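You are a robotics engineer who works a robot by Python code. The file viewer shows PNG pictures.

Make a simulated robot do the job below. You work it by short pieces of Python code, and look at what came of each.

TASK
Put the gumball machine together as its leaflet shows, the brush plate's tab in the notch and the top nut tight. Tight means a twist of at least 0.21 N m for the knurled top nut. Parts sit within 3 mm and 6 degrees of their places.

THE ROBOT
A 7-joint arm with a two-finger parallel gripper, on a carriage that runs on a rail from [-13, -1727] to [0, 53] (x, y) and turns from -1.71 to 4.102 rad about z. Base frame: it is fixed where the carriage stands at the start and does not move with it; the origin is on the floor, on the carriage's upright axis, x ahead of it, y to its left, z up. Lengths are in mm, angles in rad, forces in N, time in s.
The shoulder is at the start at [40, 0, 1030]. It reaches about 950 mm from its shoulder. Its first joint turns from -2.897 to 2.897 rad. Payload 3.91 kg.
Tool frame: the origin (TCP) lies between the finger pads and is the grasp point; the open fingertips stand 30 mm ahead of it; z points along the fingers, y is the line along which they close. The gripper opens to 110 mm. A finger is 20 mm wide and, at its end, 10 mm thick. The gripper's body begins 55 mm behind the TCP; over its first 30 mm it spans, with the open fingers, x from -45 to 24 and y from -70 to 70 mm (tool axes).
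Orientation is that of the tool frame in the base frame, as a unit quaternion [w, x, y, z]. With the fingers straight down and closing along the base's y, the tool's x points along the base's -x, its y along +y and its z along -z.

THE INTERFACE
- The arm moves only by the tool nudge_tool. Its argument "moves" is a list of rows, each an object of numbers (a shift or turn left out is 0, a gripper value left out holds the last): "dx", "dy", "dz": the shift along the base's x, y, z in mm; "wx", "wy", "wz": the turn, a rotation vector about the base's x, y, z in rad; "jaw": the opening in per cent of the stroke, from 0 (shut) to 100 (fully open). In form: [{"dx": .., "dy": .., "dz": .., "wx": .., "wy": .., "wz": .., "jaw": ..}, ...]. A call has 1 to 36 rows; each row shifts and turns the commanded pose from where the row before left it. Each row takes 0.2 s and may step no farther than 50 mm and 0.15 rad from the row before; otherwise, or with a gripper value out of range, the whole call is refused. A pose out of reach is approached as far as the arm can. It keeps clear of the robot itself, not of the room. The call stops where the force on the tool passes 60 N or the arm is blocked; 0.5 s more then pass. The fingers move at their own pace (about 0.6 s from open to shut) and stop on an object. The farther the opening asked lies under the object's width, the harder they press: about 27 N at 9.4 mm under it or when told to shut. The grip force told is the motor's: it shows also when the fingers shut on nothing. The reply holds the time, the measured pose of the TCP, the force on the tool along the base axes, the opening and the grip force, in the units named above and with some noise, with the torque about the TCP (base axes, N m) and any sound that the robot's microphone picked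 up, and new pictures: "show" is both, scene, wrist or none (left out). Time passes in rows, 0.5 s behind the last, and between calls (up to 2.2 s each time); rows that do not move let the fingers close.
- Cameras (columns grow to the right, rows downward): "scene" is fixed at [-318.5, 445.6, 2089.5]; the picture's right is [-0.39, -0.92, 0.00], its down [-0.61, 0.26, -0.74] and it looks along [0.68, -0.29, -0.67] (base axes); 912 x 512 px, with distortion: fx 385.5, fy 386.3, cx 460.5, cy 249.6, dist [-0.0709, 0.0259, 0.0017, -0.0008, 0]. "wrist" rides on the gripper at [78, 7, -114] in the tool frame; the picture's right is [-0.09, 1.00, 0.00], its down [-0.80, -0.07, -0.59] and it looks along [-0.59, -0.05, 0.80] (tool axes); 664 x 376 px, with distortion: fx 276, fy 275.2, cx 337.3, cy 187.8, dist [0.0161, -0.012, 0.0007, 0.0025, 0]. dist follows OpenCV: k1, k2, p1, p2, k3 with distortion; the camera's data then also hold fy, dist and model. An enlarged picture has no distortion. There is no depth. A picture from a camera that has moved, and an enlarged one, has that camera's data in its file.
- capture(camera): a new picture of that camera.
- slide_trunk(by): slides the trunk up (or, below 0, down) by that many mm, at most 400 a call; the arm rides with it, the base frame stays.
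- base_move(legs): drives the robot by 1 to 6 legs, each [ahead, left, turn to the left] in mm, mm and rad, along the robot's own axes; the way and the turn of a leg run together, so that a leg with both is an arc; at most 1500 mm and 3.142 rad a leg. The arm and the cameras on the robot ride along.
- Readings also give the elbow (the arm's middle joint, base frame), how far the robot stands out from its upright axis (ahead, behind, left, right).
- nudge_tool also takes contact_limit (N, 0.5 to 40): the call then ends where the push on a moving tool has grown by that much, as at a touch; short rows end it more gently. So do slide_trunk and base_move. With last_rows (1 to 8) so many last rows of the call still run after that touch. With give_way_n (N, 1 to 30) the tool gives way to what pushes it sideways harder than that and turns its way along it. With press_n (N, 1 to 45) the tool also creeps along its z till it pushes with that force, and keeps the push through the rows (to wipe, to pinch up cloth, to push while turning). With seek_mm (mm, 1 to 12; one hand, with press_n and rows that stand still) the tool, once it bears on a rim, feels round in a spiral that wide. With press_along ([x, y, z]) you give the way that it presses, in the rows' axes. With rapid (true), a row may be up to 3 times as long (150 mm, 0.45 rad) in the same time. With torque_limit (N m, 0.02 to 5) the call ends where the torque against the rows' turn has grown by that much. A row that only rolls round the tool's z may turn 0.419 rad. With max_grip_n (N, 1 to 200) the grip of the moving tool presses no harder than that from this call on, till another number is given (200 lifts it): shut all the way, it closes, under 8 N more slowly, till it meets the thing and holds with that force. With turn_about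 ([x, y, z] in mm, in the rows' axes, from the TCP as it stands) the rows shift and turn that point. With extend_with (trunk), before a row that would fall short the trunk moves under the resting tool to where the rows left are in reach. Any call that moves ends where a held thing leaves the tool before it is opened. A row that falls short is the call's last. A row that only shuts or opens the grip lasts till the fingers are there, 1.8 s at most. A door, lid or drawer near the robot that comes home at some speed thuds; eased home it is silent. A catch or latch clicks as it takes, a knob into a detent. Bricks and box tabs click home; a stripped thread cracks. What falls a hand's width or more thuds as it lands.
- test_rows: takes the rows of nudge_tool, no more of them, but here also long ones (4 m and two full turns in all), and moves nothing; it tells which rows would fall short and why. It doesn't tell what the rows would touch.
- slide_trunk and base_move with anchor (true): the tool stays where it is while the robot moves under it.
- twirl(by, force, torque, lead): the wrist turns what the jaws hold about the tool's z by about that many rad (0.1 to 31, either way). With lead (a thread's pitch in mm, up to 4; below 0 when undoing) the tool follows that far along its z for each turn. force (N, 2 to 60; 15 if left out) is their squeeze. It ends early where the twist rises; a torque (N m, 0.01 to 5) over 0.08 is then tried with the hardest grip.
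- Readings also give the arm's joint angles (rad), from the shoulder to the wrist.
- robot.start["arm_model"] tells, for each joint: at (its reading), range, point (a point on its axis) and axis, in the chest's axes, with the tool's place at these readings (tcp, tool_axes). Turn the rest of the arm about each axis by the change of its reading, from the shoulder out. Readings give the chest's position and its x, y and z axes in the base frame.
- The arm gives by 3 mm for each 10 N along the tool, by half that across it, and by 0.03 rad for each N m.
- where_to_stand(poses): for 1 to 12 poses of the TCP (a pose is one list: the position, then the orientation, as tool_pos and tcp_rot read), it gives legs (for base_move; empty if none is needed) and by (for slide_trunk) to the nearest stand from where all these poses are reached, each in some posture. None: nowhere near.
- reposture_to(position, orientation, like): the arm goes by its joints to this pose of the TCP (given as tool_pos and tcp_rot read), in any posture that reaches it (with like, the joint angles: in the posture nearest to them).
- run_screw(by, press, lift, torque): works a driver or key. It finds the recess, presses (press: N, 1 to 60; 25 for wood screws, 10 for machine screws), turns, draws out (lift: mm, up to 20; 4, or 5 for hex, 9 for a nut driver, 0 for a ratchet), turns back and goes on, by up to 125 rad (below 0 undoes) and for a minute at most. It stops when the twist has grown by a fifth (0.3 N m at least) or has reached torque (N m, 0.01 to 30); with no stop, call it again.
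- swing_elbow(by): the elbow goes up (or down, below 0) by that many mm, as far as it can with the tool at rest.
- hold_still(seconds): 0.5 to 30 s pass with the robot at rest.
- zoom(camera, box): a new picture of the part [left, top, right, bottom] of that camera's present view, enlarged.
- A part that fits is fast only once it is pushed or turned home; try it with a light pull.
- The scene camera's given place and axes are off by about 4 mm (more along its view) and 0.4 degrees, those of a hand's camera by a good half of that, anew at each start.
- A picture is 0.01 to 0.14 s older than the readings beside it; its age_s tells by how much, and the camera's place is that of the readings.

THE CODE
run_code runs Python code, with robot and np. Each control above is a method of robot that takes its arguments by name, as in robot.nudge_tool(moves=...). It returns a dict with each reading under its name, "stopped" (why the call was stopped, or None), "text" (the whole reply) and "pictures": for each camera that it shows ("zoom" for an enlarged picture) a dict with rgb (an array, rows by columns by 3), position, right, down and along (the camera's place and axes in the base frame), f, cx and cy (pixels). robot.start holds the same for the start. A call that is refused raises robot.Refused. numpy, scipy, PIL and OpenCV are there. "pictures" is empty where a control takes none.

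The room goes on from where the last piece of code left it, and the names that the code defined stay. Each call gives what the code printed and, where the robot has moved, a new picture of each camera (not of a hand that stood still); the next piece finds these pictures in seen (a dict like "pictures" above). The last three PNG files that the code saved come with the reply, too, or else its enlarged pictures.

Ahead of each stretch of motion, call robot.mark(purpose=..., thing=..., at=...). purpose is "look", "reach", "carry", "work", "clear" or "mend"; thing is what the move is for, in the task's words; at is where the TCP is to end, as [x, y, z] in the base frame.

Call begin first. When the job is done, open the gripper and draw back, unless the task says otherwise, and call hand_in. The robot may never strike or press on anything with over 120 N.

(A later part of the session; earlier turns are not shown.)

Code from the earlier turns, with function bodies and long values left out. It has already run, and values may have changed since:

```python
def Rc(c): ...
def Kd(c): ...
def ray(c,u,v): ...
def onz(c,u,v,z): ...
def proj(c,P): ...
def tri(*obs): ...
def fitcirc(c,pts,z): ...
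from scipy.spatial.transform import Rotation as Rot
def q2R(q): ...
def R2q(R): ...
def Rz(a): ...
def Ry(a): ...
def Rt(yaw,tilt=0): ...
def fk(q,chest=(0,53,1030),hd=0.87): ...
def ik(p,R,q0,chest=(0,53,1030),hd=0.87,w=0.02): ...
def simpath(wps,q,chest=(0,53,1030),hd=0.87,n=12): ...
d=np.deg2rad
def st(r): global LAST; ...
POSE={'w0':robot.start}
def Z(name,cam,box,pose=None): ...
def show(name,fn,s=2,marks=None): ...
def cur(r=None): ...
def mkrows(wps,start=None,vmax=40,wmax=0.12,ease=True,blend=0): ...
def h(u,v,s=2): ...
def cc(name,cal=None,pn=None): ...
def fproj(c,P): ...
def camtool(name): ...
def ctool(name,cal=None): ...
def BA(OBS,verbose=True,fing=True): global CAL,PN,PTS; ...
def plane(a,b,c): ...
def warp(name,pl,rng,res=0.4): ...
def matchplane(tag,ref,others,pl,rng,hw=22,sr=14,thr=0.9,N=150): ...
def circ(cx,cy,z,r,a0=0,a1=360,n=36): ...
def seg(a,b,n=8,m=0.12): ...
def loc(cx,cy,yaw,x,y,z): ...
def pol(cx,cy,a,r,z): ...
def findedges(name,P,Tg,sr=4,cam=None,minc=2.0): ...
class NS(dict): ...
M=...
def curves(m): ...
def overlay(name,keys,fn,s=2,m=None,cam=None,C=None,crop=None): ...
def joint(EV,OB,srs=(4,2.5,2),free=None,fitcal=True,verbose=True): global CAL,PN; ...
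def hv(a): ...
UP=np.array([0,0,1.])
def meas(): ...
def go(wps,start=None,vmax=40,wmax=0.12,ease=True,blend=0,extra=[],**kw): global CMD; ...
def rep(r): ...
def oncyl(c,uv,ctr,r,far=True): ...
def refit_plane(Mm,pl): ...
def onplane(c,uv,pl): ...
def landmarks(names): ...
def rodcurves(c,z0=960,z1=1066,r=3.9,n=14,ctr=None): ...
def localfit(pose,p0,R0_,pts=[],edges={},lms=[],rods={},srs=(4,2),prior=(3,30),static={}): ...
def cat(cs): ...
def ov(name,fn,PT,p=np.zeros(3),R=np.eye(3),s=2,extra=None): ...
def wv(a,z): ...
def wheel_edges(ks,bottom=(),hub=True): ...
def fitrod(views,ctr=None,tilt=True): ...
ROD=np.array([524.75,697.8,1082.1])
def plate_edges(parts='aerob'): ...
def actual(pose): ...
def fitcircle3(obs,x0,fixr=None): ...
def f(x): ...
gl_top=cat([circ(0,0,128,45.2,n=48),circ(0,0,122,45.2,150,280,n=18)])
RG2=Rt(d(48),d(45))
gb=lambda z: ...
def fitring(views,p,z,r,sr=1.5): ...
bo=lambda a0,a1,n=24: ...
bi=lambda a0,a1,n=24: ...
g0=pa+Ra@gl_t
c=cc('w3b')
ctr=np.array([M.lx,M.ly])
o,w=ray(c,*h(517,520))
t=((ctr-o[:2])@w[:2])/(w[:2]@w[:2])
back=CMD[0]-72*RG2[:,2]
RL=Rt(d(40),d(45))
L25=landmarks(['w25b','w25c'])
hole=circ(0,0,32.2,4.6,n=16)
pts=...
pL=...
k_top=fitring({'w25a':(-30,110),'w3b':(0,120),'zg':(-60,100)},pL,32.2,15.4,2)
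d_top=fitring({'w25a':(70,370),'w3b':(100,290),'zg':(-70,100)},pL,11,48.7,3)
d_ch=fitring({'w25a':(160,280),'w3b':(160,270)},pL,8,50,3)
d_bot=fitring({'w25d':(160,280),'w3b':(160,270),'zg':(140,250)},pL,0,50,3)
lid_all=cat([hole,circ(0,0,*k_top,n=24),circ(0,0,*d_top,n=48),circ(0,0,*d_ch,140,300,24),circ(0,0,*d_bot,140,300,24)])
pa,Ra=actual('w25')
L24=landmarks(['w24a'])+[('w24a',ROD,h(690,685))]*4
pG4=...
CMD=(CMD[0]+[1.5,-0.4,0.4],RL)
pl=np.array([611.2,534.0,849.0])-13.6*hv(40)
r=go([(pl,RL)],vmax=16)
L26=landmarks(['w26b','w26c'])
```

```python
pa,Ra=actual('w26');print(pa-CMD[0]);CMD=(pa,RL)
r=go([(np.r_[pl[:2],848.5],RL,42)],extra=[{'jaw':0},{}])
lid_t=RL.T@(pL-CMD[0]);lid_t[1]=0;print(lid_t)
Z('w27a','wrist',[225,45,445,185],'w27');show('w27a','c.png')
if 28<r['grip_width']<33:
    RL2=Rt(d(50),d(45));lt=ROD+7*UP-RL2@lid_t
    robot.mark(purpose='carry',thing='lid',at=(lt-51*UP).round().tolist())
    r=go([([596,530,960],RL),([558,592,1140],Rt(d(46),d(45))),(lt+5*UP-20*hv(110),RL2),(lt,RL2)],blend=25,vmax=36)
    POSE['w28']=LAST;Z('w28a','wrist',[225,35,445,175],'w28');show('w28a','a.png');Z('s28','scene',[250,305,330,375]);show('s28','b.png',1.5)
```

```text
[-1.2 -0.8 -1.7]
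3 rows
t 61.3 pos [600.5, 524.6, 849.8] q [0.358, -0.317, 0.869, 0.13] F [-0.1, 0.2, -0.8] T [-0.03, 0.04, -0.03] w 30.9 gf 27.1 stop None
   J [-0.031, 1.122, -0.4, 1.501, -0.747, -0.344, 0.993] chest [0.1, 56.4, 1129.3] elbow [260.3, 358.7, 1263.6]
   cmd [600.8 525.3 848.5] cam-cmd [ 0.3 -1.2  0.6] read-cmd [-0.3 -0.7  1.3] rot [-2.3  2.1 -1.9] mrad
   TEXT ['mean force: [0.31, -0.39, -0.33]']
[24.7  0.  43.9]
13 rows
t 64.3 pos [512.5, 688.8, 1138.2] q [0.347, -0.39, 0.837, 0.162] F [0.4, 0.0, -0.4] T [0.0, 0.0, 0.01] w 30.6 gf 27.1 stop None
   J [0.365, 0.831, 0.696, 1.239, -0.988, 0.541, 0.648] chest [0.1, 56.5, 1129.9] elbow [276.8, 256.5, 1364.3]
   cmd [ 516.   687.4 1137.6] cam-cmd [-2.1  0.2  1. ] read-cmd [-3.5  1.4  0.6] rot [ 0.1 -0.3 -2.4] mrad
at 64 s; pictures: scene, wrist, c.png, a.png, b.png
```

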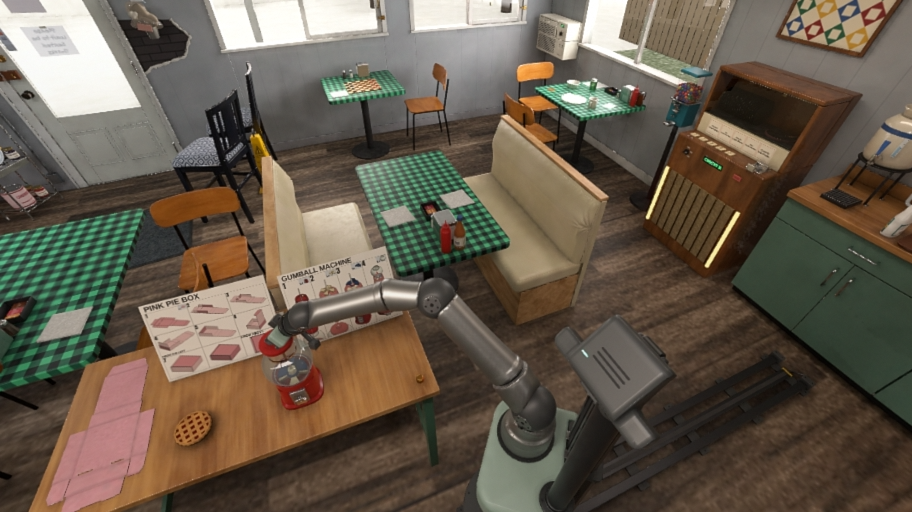

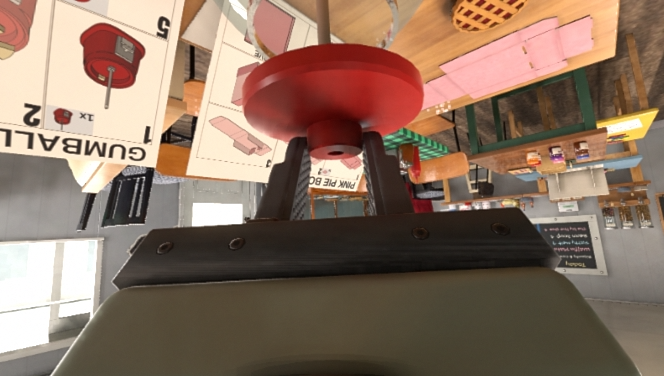

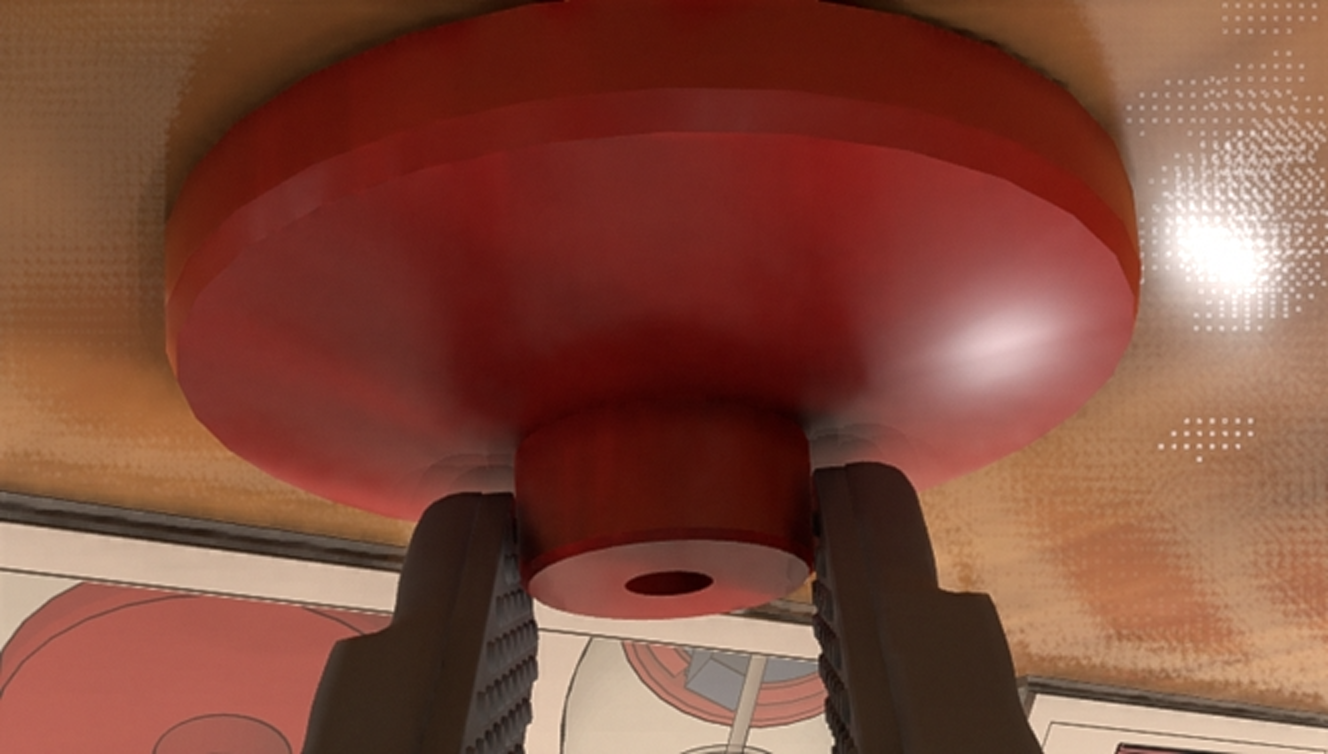

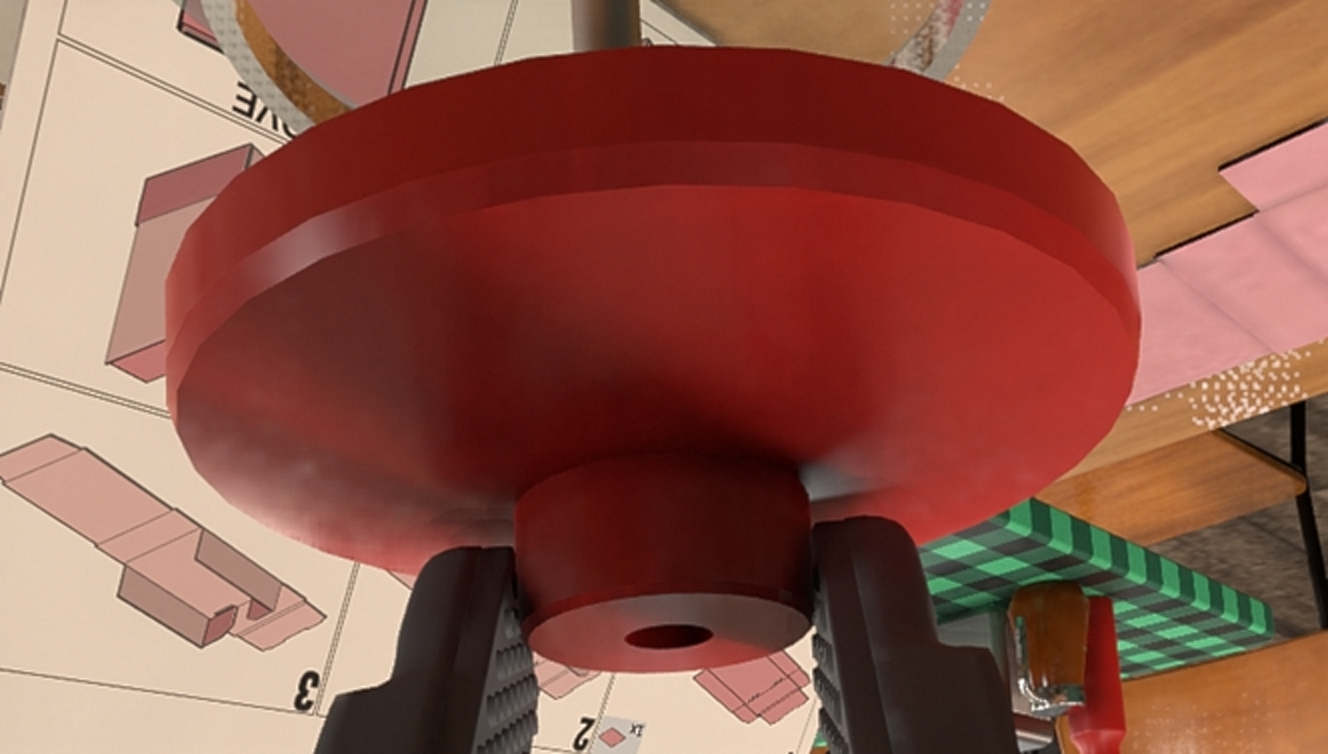

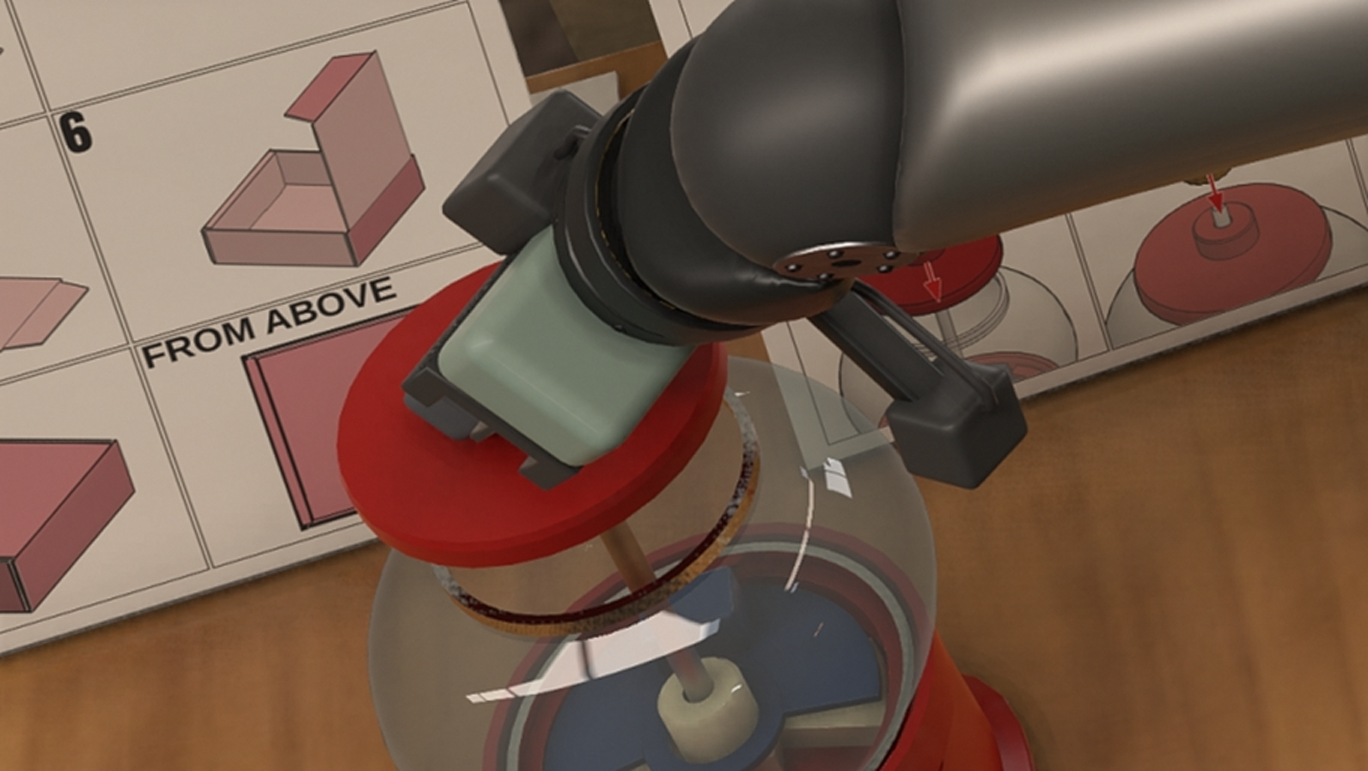

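```python
Z('w28b','wrist',[180,0,440,150],'w28');Z('w28c','wrist',[0,0,260,195],'w28')
L28=landmarks(['w28b','w28c'])
gstat=circ(*pG4[:2],1046.3,45.2,-40,140,30)
def lidfit(pose,wa,wb,s,L,p0,rodz,static):
    _=localfit(pose,p0,np.eye(3),[],{},L,{wb:rodz} if rodz else {},srs=(3,2),static=static)
    pa,Ra=actual(pose);p0=pa+Ra@LIDT
    ed={wa:cat([hole,circ(0,0,*d_top,110,350,30),circ(0,0,*d_ch,160,300,16),circ(0,0,*d_bot,160,300,20)]),s:cat([circ(0,0,*d_top,20,100,16),circ(0,0,*d_bot,140,260,24)])}
    return localfit(pose,p0,np.eye(3),[],ed,L,{wb:rodz} if rodz else {},srs=(5,3,1.5),prior=(3,15),static=static)
LIDT=RL.T@(np.array([10.5,9.1,-49.4]));LIDT[1]=0
pL2,RL2_=lidfit('w28','w28a','w28b','s28',L28,ROD,(1030,1052),{'w28b':cat([circ(*pG4[:2],1046.3,45.2,-45,-10,8),circ(*pG4[:2],1046.3,45.2,110,145,8)])})
print('lid-rod',pL2-ROD,'hole entry',pL2+RL2_@[0,0,9]-ROD)
ov('w28b','a.png',lid_all,pL2,RL2_,extra=np.vstack([gstat[0],rodcurves(cc('w28b'),1030,1060)[0]]));ov('s28','b.png',lid_all,pL2,RL2_,1.5)
```

```text
w28b 5
w28c 21
w28b 0
w28c 24
PN [-0.8  1.1  0.2 -1.3  1.8  0.5] body [524.75, 697.8, 1082.1] sd [3.0, 3.0, 3.0] rotvec deg [0.0, 0.0, 0.0] med res [0.07, 0.22, 0.41]
PN [-1.   0.8  0.2 -1.   1.6  0.9] body [521.86, 699.15, 1089.29] sd [0.09, 0.09, 0.12] rotvec deg [0.15, 0.07, 0.0] med res [0.13, 0.23, 0.16, 0.2, 0.46]
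lid-rod [-2.9  1.4  7.2] hole entry [-2.9  1.3 16.2]
at 64 s; pictures: a.png, b.png
```

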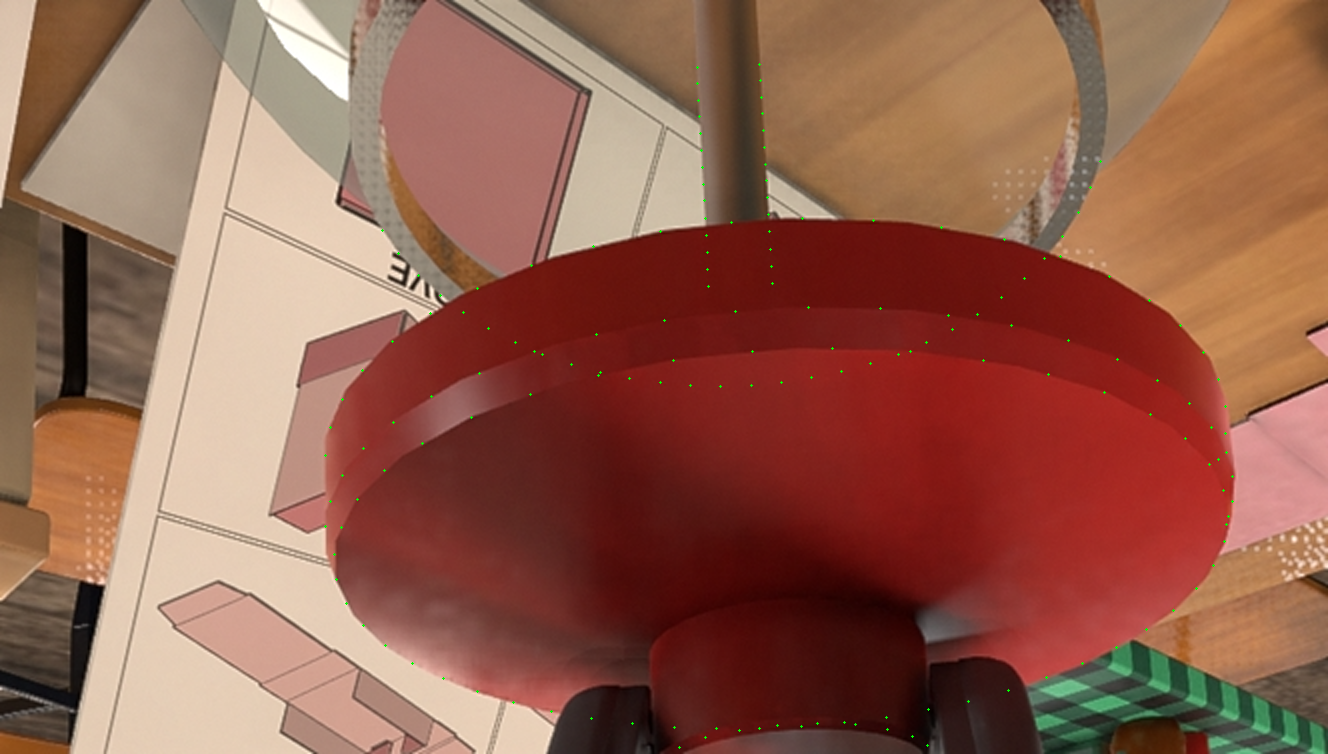

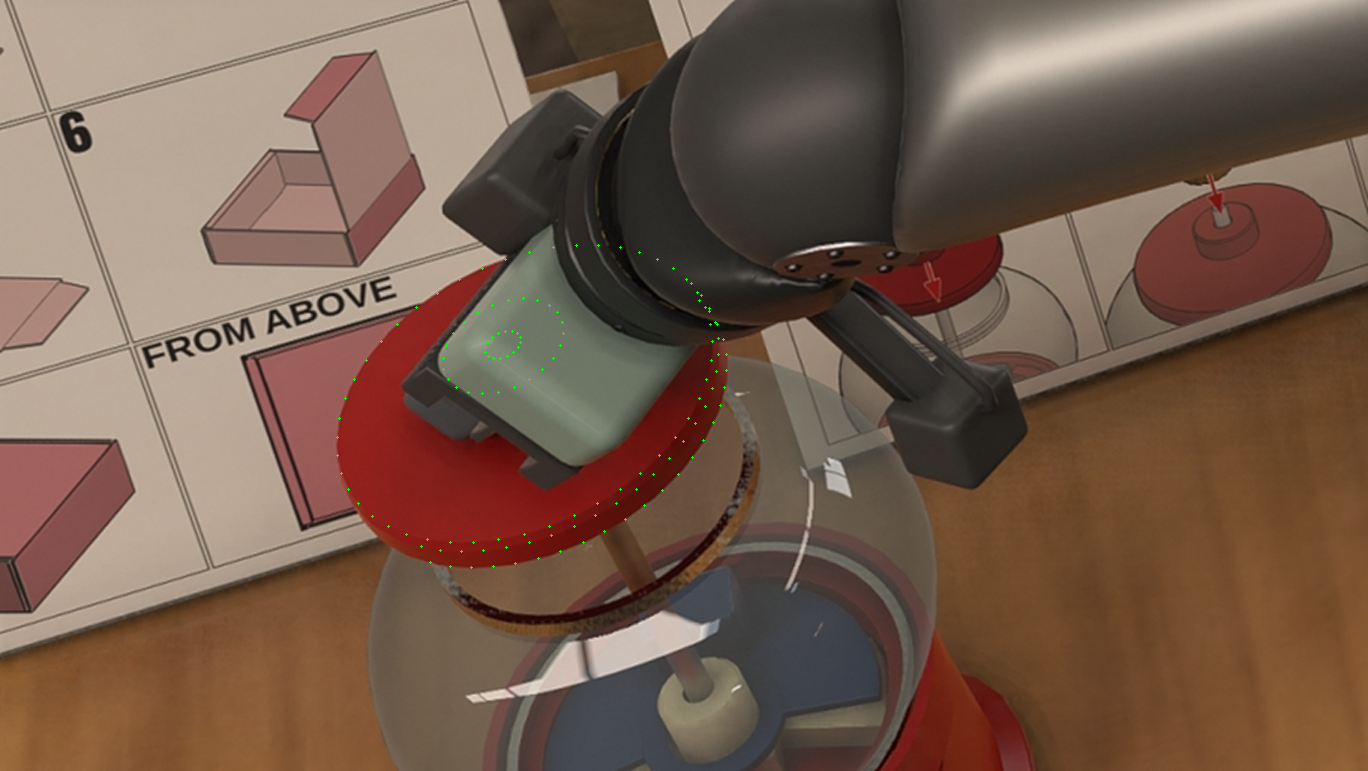

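```python
pa,Ra=actual('w28');LIDT=Ra.T@(pL2-pa)
r=go([(CMD[0]+[2.4,-1.1,-5],RL2),(CMD[0]+[2.4,-1.1,-10.5],RL2)],vmax=3,ease=False,contact_limit=4)
POSE['w29']=LAST;Z('w29a','wrist',[225,35,445,175],'w29');Z('s29','scene',[250,305,330,375]);Z('w29b','wrist',[180,0,440,150],'w29');Z('w29c','wrist',[0,0,260,195],'w29')
L29=landmarks(['w29b','w29c'])
pL3,RL3_=lidfit('w29','w29a','w29b','s29',L29,ROD,(1020,1042),{})
print('lid-rod',pL3-ROD,'hole entry',pL3+RL3_@[0,0,9]-ROD)
ov('w29b','a.png',lid_all,pL3,RL3_,extra=np.vstack([gstat[0],rodcurves(cc('w29b'),1020,1060)[0]]))
```

```text
4 rows
t 65.6 pos [516.2, 687.2, 1126.1] q [0.347, -0.39, 0.837, 0.163] F [0.8, 0.0, -1.9] T [-0.04, 0.05, 0.03] w 30.6 gf 26.7 stop None
   J [0.365, 0.841, 0.681, 1.246, -0.997, 0.52, 0.656] chest [0.1, 56.5, 1129.9] elbow [278.4, 255.3, 1361.6]
   cmd [ 518.4  686.3 1127.1] cam-cmd [-2.6  0.1 -1.2] read-cmd [-2.2  0.9 -1. ] rot [-0.7  1.9 -1.4] mrad
w29b 4
w29c 16
w29b 0
w29c 24
PN [ 0.9  0.7  0.9 -0.  -1.3 -0.3] body [524.75, 697.8, 1082.1] sd [3.0, 3.0, 3.0] rotvec deg [0.0, 0.0, 0.0] med res [0.05, 0.25]
PN [ 1.   0.6  1.3  0.2 -0.2 -0.1] body [525.9, 697.6, 1078.06] sd [0.1, 0.1, 0.16] rotvec deg [0.16, 0.09, 0.0] med res [0.08, 0.24, 0.18, 0.25]
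lid-rod [ 1.1 -0.2 -4. ] hole entry [ 1.2 -0.2  5. ]
at 66 s; pictures: scene, wrist, a.png
```

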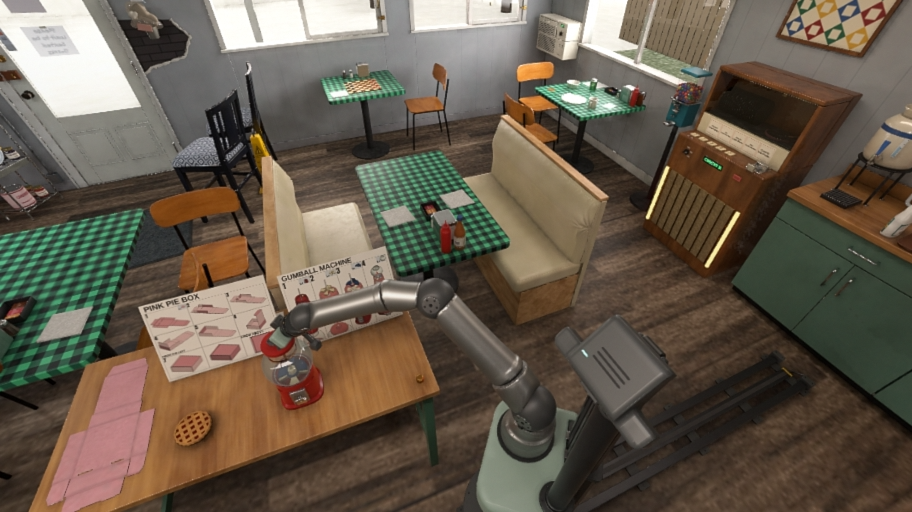

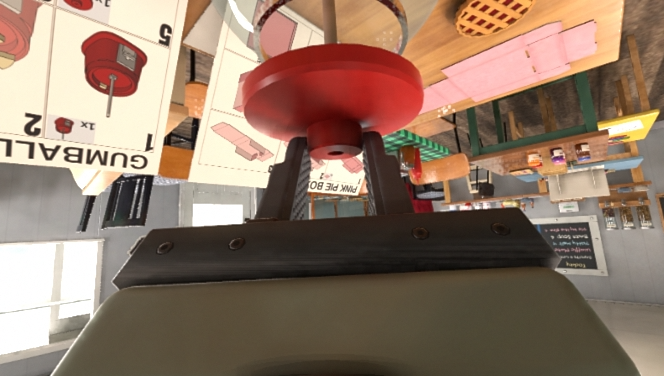

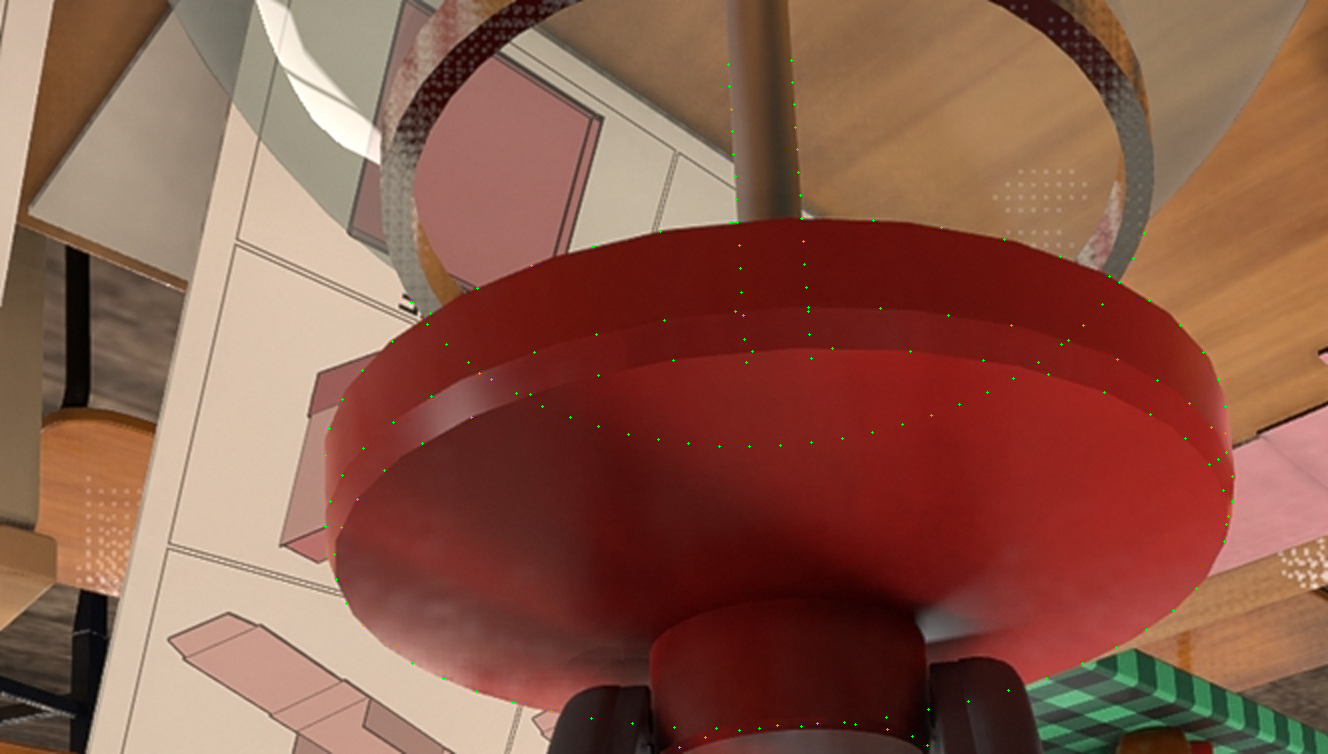

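```python
r=go([(CMD[0]+[-0.9,0.2,-2],RL2),(CMD[0]+[-0.9,0.2,-44],RL2)],vmax=3,ease=False,contact_limit=5)
POSE['w30']=LAST;Z('w30a','wrist',[225,35,445,185],'w30');Z('s30','scene',[250,305,330,375]);Z('w30b','wrist',[180,0,440,150],'w30');Z('w30c','wrist',[0,0,260,195],'w30')
show('w30a','a.png');show('s30','b.png',1.5)
```

```text
15 rows
t 69.4 pos [516.7, 687.3, 1087.6] q [0.347, -0.39, 0.837, 0.162] F [-0.4, 0.1, -0.4] T [-0.03, -0.04, 0.04] w 30.5 gf 27.0 stop stopped in row 15: the force on the tool changed by as much as was asked; the commanded pose now lies on the row's line, as far along as the tool got
   J [0.346, 0.874, 0.63, 1.285, -1.08, 0.449, 0.754] chest [0.0, 56.4, 1129.5] elbow [283.9, 268.7, 1349.6]
   cmd [ 517.5  686.5 1083.1] cam-cmd [0.4 0.6 2.7] read-cmd [-0.8  0.8  4.5] rot [-0.4 -0.4 -1.8] mrad
   TEXT ["stopped in row 15: the force on the tool changed by as much as was asked; the commanded pose now lies on the row's line, as far along as the tool got"]
at 69 s; pictures: scene, wrist, a.png, b.png
```

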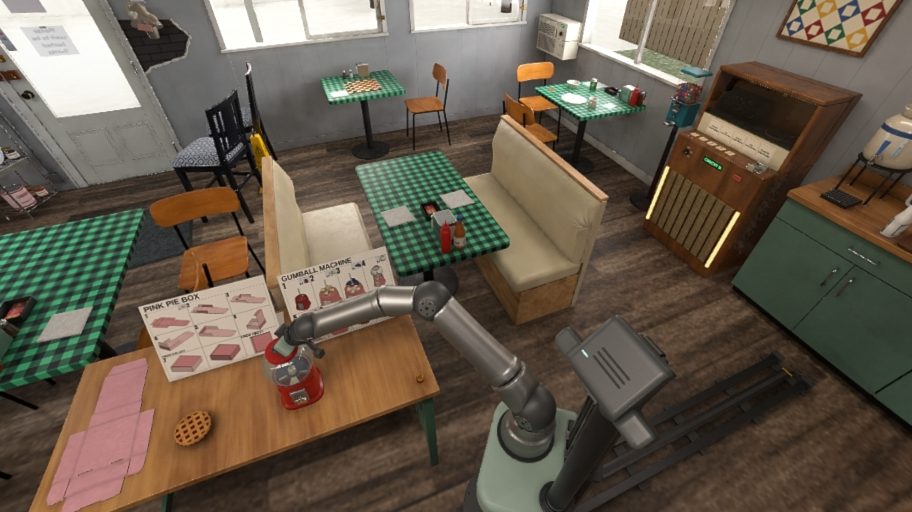

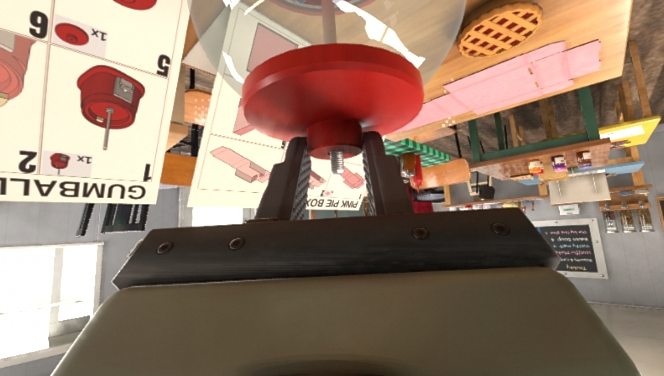

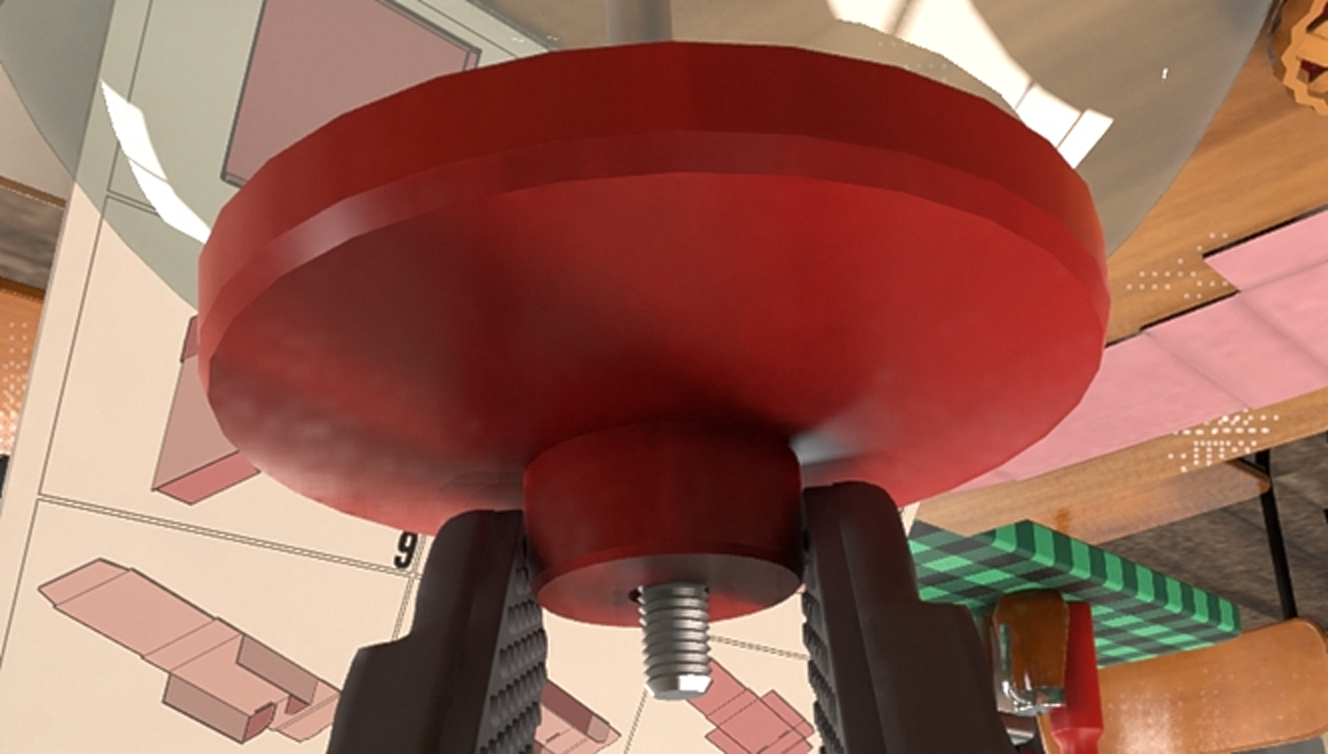

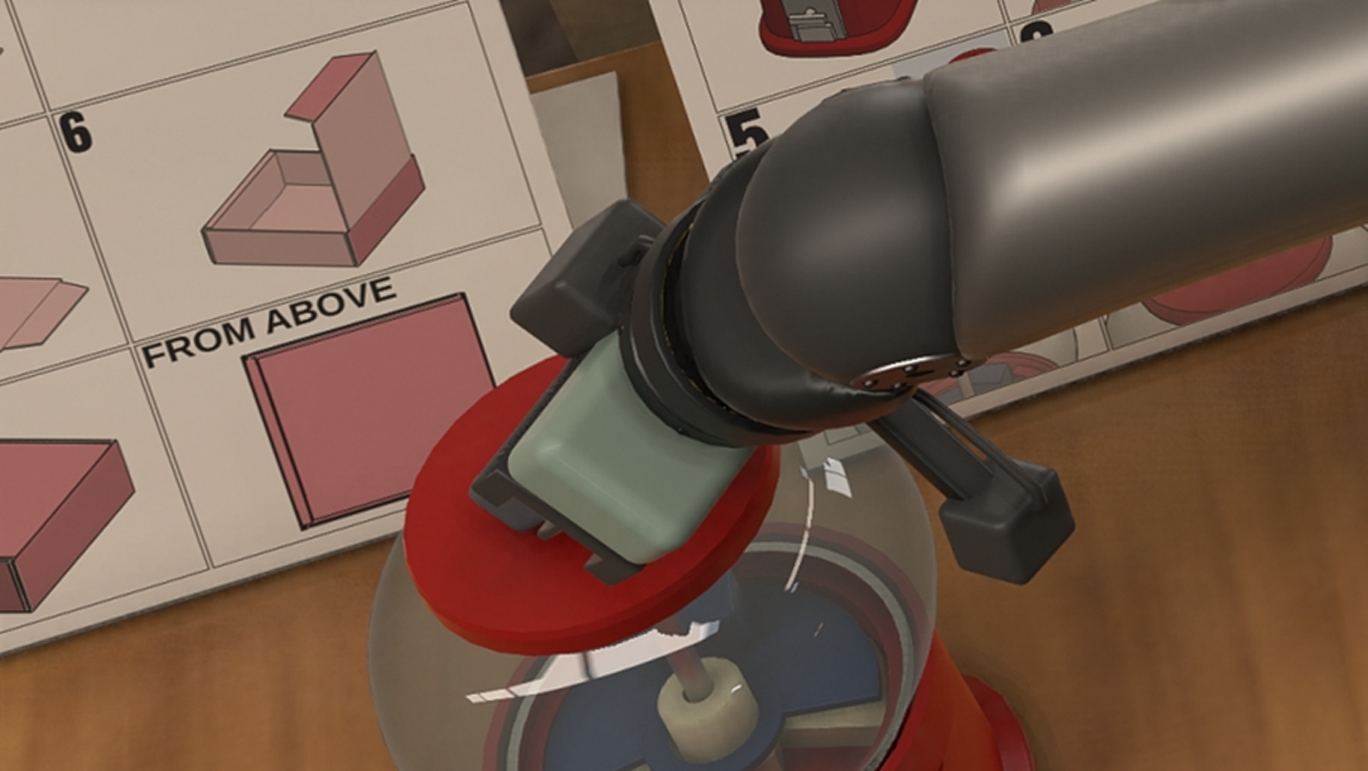

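```python
CMD=(np.array([517.0,687.3,1086.9]),RL2)
T45=d(45)
def nutpose(hd,z,ctr=None,off=13.6):
    ctr=ROD if ctr is None else ctr
    return np.r_[ctr[:2],z]-off*hv(hd),Rt(d(hd),T45)
RN=Rt(d(80),T45);pn_=np.array([M.nx,M.ny,831.0])-13.6*hv(80)
path=[(CMD[0]-50*RL2[:,2],RL2),([440,480,1060],Rt(d(65),T45)),(pn_+40*UP-25*hv(80),RN),(pn_,RN),(pn_+[10,30,120],RN),([500,560,1120],Rt(d(95),T45))]+[nutpose(a,1110) for a in (112,100,85,70,55,40,25,10,0,-12)]
print(robot.test_rows(moves=mkrows(path,CMD,vmax=70,wmax=.3,ease=False))['text'])
q=simpath([(str(i),*w) for i,w in enumerate(path)],np.array(LAST['joint angles']),chest=(0,56.4,1129.5),hd=0.877,n=6)
for a in (115,110,105,100,0,-5,-10,-15):
    p,R=nutpose(a,1105);w=p-205*R[:,2];print(a,round(np.linalg.norm(w-np.array([25.6,87.2,1129.5]))))
c=cc('w12a');ctr=np.array([M.nx,M.ny])
for uv in [(524,88),(1150,24),(516,20),(597,190),(1092,128)]:
    o,w=ray(c,*h(*uv));t=((ctr-o[:2])@w[:2])/(w[:2]@w[:2]);P=o+t*w;print(uv,'r',round(np.linalg.norm(P[:2]-ctr),1),'z',round(P[2],1))
```

```text
every row is in reach
0 [0.4, 0.75, 0.66, 1.42, -1.05, 0.45, 0.77] err 0.0 elbow [ 264.2  236.5 1387.5]
1 [0.87, 0.52, 0.76, 2.06, -1.19, -0.04, 0.64] err 0.0 elbow [ 239.5  115.8 1444.5]
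2 [1.08, 0.8, 0.3, 2.34, -1.37, -0.57, -0.03] err 0.0 elbow [ 320.2   37.4 1367.2]
3 [1.01, 0.93, 0.28, 2.28, -1.22, -0.58, -0.17] err 0.0 elbow [ 350.2   55.7 1328.1]
4 [1.02, 0.59, 0.41, 2.32, -1.5, -0.5, 0.34] err 0.0 elbow [ 266.6   66.7 1425. ]
5 [0.41, 0.65, 0.19, 1.46, -2.32, -0.8, 1.56] err 0.0 elbow [ 253.   209.7 1410.7]
6 [0.22, 1.17, 0.14, 0.48, -2.5, -1.28, 1.76] err 0.0 elbow [ 310.1  314.6 1244.1]
7 [0.21, 0.99, 0.12, 0.84, -2.46, -0.99, 1.82] err 0.0 elbow [ 289.   298.9 1307.3]
8 [0.16, 0.87, 0.06, 1.07, -2.42, -0.72, 1.97] err 0.0 elbow [ 260.   295.8 1347. ]
9 [0.04, 0.8, -0.06, 1.2, -2.42, -0.51, 2.2] err 0.0 elbow [ 226.1  307.2 1368.6]
10 [-0.17, 0.78, -0.31, 1.26, -2.46, -0.4, 2.56] err 0.0 elbow [ 182.7  335.6 1373.2]
11 [-0.41, 0.86, -0.65, 1.24, -2.51, -0.42, 2.98] err 0.0 elbow [ 133.4  376.2 1354.5]
12 [-0.7, 1.42, -1.68, 1.21, -1.57, -0.94, 3.0] err 6.3 elbow [  61.3  462.1 1192. ]
13 [-0.76, 1.4, -1.65, 1.36, -1.57, -0.85, 3.0] err 39.9 elbow [  36.7  463.1 1195.2]
14 [-0.8, 1.38, -1.6, 1.44, -1.57, -0.78, 3.0] err 61.0 elbow [  25.3  461.7 1203.5]
15 [-0.82, 1.3, -1.49, 1.53, -1.57, -0.62, 3.0] err 84.5 elbow [  15.9  456.3 1226.8]
115 744
110 731
105 718
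100 706
0 709
-5 722
-10 734
-15 748
(524, 88) r 13.8 z 814.7
(1150, 24) r 14.0 z 815.1
(516, 20) r 13.9 z 811.7
(597, 190) r 10.8 z 819.3
(1092, 128) r 11.5 z 818.9
at 69 s; pictures: scene, wrist
```

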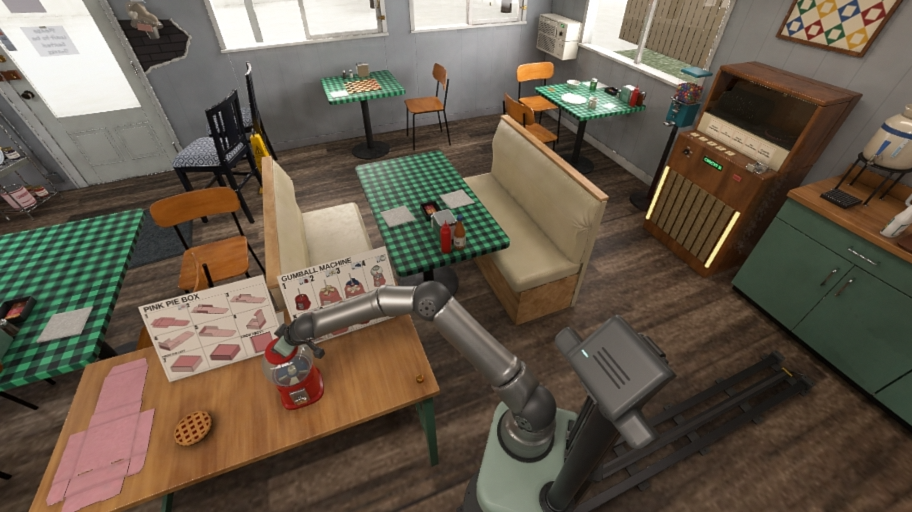

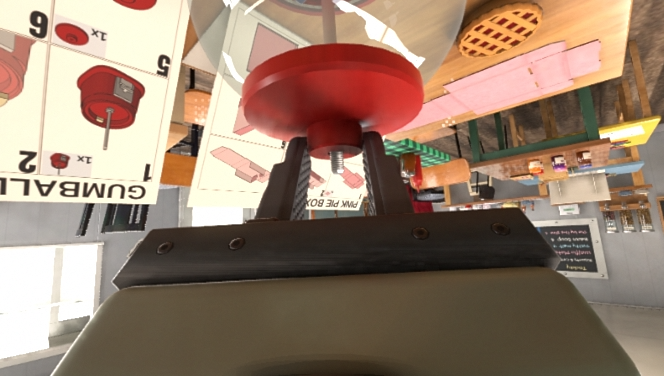

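```python
q0=np.array(LAST['joint angles'])
def trial(hp,hc,cyc=3):
    print('--- pick',hp,'carry',hc)
    RN=Rt(d(hp),T45);pn_=np.array([M.nx,M.ny,831.0])-13.6*hv(hp)
    path=[(CMD[0]-50*RL2[:,2],RL2),([440,480,1060],Rt(d((50+hp)/2),T45)),(pn_+40*UP-25*hv(hp),RN),(pn_,RN),(pn_+[10,30,120],RN),([470,560,1125],Rt(d(hc),T45)),nutpose(hc+10,1125),nutpose(100,1118)]
    q=simpath([(str(i),*w) for i,w in enumerate(path)],q0,chest=(0,56.4,1129.5),hd=0.877,n=8)
    for k in range(cyc):
        q=simpath([(f'c{k}_{a}',*nutpose(a,1108)) for a in (50,0,50,100)],q,chest=(0,56.4,1129.5),hd=0.877,n=8)
    return path
for hp,hc in((60,45),(45,45)): path=trial(hp,hc,2);print(robot.test_rows(moves=mkrows(path,CMD,vmax=70,wmax=.3,ease=False))['text'])
```

```text
--- pick 60 carry 45
0 [0.4, 0.75, 0.66, 1.42, -1.05, 0.45, 0.77] err 0.0 elbow [ 264.2  236.5 1387.5]
1 [0.24, 0.39, 0.07, 2.09, -1.01, -0.2, 0.8] err 0.0 elbow [ 169.   195.7 1466.3]
2 [0.42, 0.79, -0.29, 2.5, -0.84, -1.03, 0.06] err 0.0 elbow [ 295.9  209.  1370.1]
3 [0.39, 0.92, -0.25, 2.41, -0.75, -1.04, 0.04] err 0.0 elbow [ 316.9  230.8 1330.2]
4 [0.34, 0.52, -0.23, 2.46, -0.92, -0.75, 0.3] err 0.0 elbow [ 219.4  191.6 1441.5]
5 [0.24, 0.45, 0.25, 1.79, -0.76, 0.18, 0.72] err 0.0 elbow [ 179.1  211.1 1456.4]
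6 [0.32, 0.81, 0.56, 1.24, -0.69, 0.44, 0.36] err 0.0 elbow [ 268.1  261.3 1367.5]
7 [0.55, 1.22, 1.22, 0.82, -0.53, 0.97, -0.83] err 0.0 elbow [ 356.1  237.9 1247. ]
c0_50 [0.21, 0.8, 0.39, 1.26, -0.68, 0.39, 0.5] err 0.0 elbow [ 249.7  281.  1370.3]
c0_0 [-0.22, 1.0, -0.09, 0.81, -0.71, 1.02, 1.35] err 0.0 elbow [ 183.7  389.  1301.7]
c0_50 [0.22, 0.8, 0.41, 1.26, -0.71, 0.4, 0.51] err 0.0 elbow [ 251.8  279.5 1369.6]
c0_100 [0.55, 1.23, 1.22, 0.84, -0.54, 0.95, -0.83] err 0.0 elbow [ 358.2  236.3 1243.1]
c1_50 [0.21, 0.8, 0.39, 1.26, -0.68, 0.39, 0.49] err 0.0 elbow [ 249.4  281.2 1370.5]
c1_0 [-0.22, 1.0, -0.1, 0.81, -0.7, 1.02, 1.35] err 0.0 elbow [ 183.3  389.3 1301.7]
c1_50 [0.22, 0.8, 0.4, 1.26, -0.71, 0.4, 0.51] err 0.0 elbow [ 251.4  279.7 1369.7]
c1_100 [0.55, 1.23, 1.22, 0.84, -0.53, 0.95, -0.83] err 0.0 elbow [ 358.1  236.4 1243.3]
every row is in reach
--- pick 45 carry 45
0 [0.4, 0.75, 0.66, 1.42, -1.05, 0.45, 0.77] err 0.0 elbow [ 264.2  236.5 1387.5]
1 [-0.14, 0.4, -0.33, 2.1, -0.9, -0.22, 0.9] err 0.0 elbow [ 131.3  235.6 1465.1]
2 [-0.54, 1.45, -1.07, 2.57, -0.5, -1.57, 1.03] err 5.3 elbow [ 114.6  457.4 1157.4]
3 [-0.63, 1.64, -1.05, 2.47, -0.35, -1.56, 1.2] err 1.2 elbow [  84.1  462.  1086.2]
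4 [-0.73, 1.44, -1.4, 2.52, -0.72, -1.51, 1.34] err 0.0 elbow [  48.5  466.  1171.5]
5 [-0.85, 1.29, -1.69, 1.79, -1.23, -1.15, 2.15] err 0.0 elbow [   7.   452.8 1237.9]
6 [-0.61, 1.33, -1.61, 1.24, -1.23, -1.11, 2.31] err 0.0 elbow [  94.7  451.5 1220.6]
7 [-0.24, 1.31, -1.44, 0.82, -1.07, -1.54, 1.72] err 0.0 elbow [ 220.9  401.7 1222.9]
c0_50 [-0.64, 1.37, -1.62, 1.26, -1.25, -1.06, 2.4] err 0.0 elbow [  84.4  456.3 1207.2]
c0_0 [-0.8, 1.38, -1.6, 1.44, -1.57, -0.77, 3.0] err 60.9 elbow [  25.3  461.8 1203.5]
c0_50 [-0.64, 1.32, -1.55, 1.26, -1.31, -1.01, 2.38] err 47.9 elbow [  84.   452.6 1223.6]
c0_100 [-0.24, 1.29, -1.36, 0.84, -1.14, -1.51, 1.69] err 0.0 elbow [ 219.8  401.  1227.5]
c1_50 [-0.64, 1.32, -1.56, 1.26, -1.3, -1.01, 2.38] err 0.0 elbow [  84.   453.  1221.9]
c1_0 [-0.8, 1.38, -1.6, 1.44, -1.57, -0.77, 3.0] err 60.9 elbow [  25.3  461.8 1203.5]
c1_50 [-0.64, 1.32, -1.55, 1.26, -1.31, -1.01, 2.38] err 47.9 elbow [  84.   452.6 1223.6]
c1_100 [-0.24, 1.29, -1.36, 0.84, -1.14, -1.51, 1.69] err 0.0 elbow [ 219.8  401.  1227.5]
would fall short: row 8 (row 8: joint 4 at its end (1 is at the shoulder); short by 22.0 mm and 0.0 rad; another posture of the arm reaches the last pose; with extend_with the robot looks for a place from which the rows are in reach)
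at 69 s; pictures: scene, wrist
```

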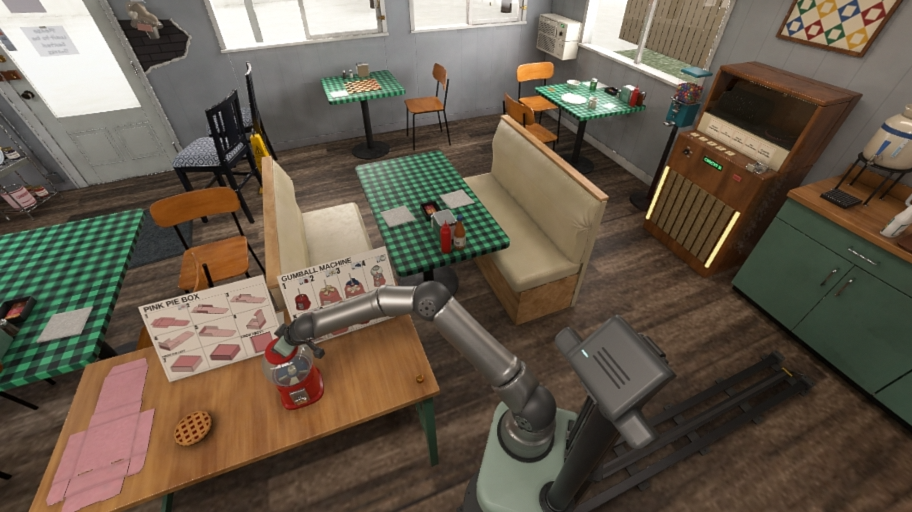

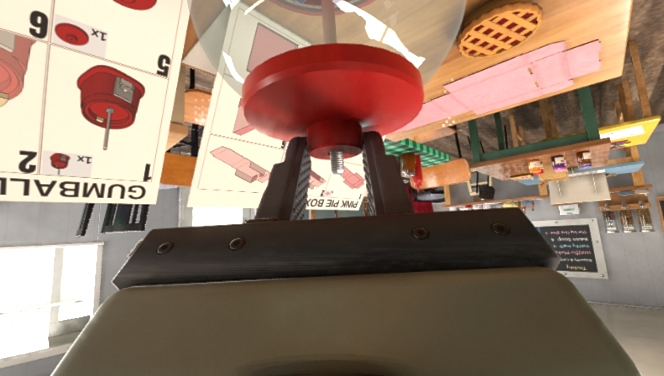

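```python
back=CMD[0]-48*RL2[:,2]
robot.mark(purpose='clear',thing='lid',at=back.round().tolist())
r=st(robot.nudge_tool(moves=[{'jaw':45}]+mkrows([(back,RL2)],CMD,vmax=28,ease=False)));CMD=(back,RL2);rep(r)
POSE['w31']=LAST;Z('w31a','wrist',[235,20,445,140],'w31');Z('w31b','wrist',[180,0,440,200],'w31');Z('w31c','wrist',[0,0,260,205],'w31')
RN=Rt(d(70),T45);pn_=np.array([M.nx,M.ny,831.0])-13.6*hv(70)
robot.mark(purpose='reach',thing='top nut',at=pn_.round().tolist())
r=go([([440,480,1060],Rt(d(58),T45)),(pn_+34*UP-14*hv(70),RN)],blend=40)
POSE['w32']=LAST;Z('w32a','wrist',[255,45,415,135],'w32');show('w32a','a.png');show('w31a','c.png')
Z('s32','scene',[255,320,340,400]);show('s32','b.png',1.5)
```

```text
t 70.7 pos [495.0, 661.6, 1120.6] q [0.347, -0.391, 0.837, 0.162] F [0.7, -0.4, -0.3] T [0.0, -0.01, 0.0] w 49.5 gf 0.0 stop None
   J [0.389, 0.747, 0.646, 1.417, -1.047, 0.438, 0.773] chest [0.2, 56.6, 1129.5] elbow [263.6, 239.7, 1388.2]
   cmd [ 495.2  661.3 1120.8] cam-cmd [ 0.6 -0.5 -1. ] read-cmd [-0.2  0.3 -0.2] rot [ 0.1  0.6 -1.8] mrad
14 rows
t 73.9 pos [386.7, 268.5, 863.6] q [0.315, -0.527, 0.758, 0.22] F [0.1, 0.0, -0.6] T [0.01, 0.04, -0.01] w 49.5 gf 0.1 stop None
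   J [0.529, 0.808, -0.213, 2.41, -1.042, -0.956, 0.031] chest [0.1, 56.4, 1129.4] elbow [310.6, 180.4, 1362.9]
   cmd [387.1 267.6 865. ] cam-cmd [-1.7  0.6 -1. ] read-cmd [-0.4  0.9 -1.4] rot [ 6.6 -0.1 -4.6] mrad
at 74 s; pictures: scene, wrist, a.png, c.png, b.png
```

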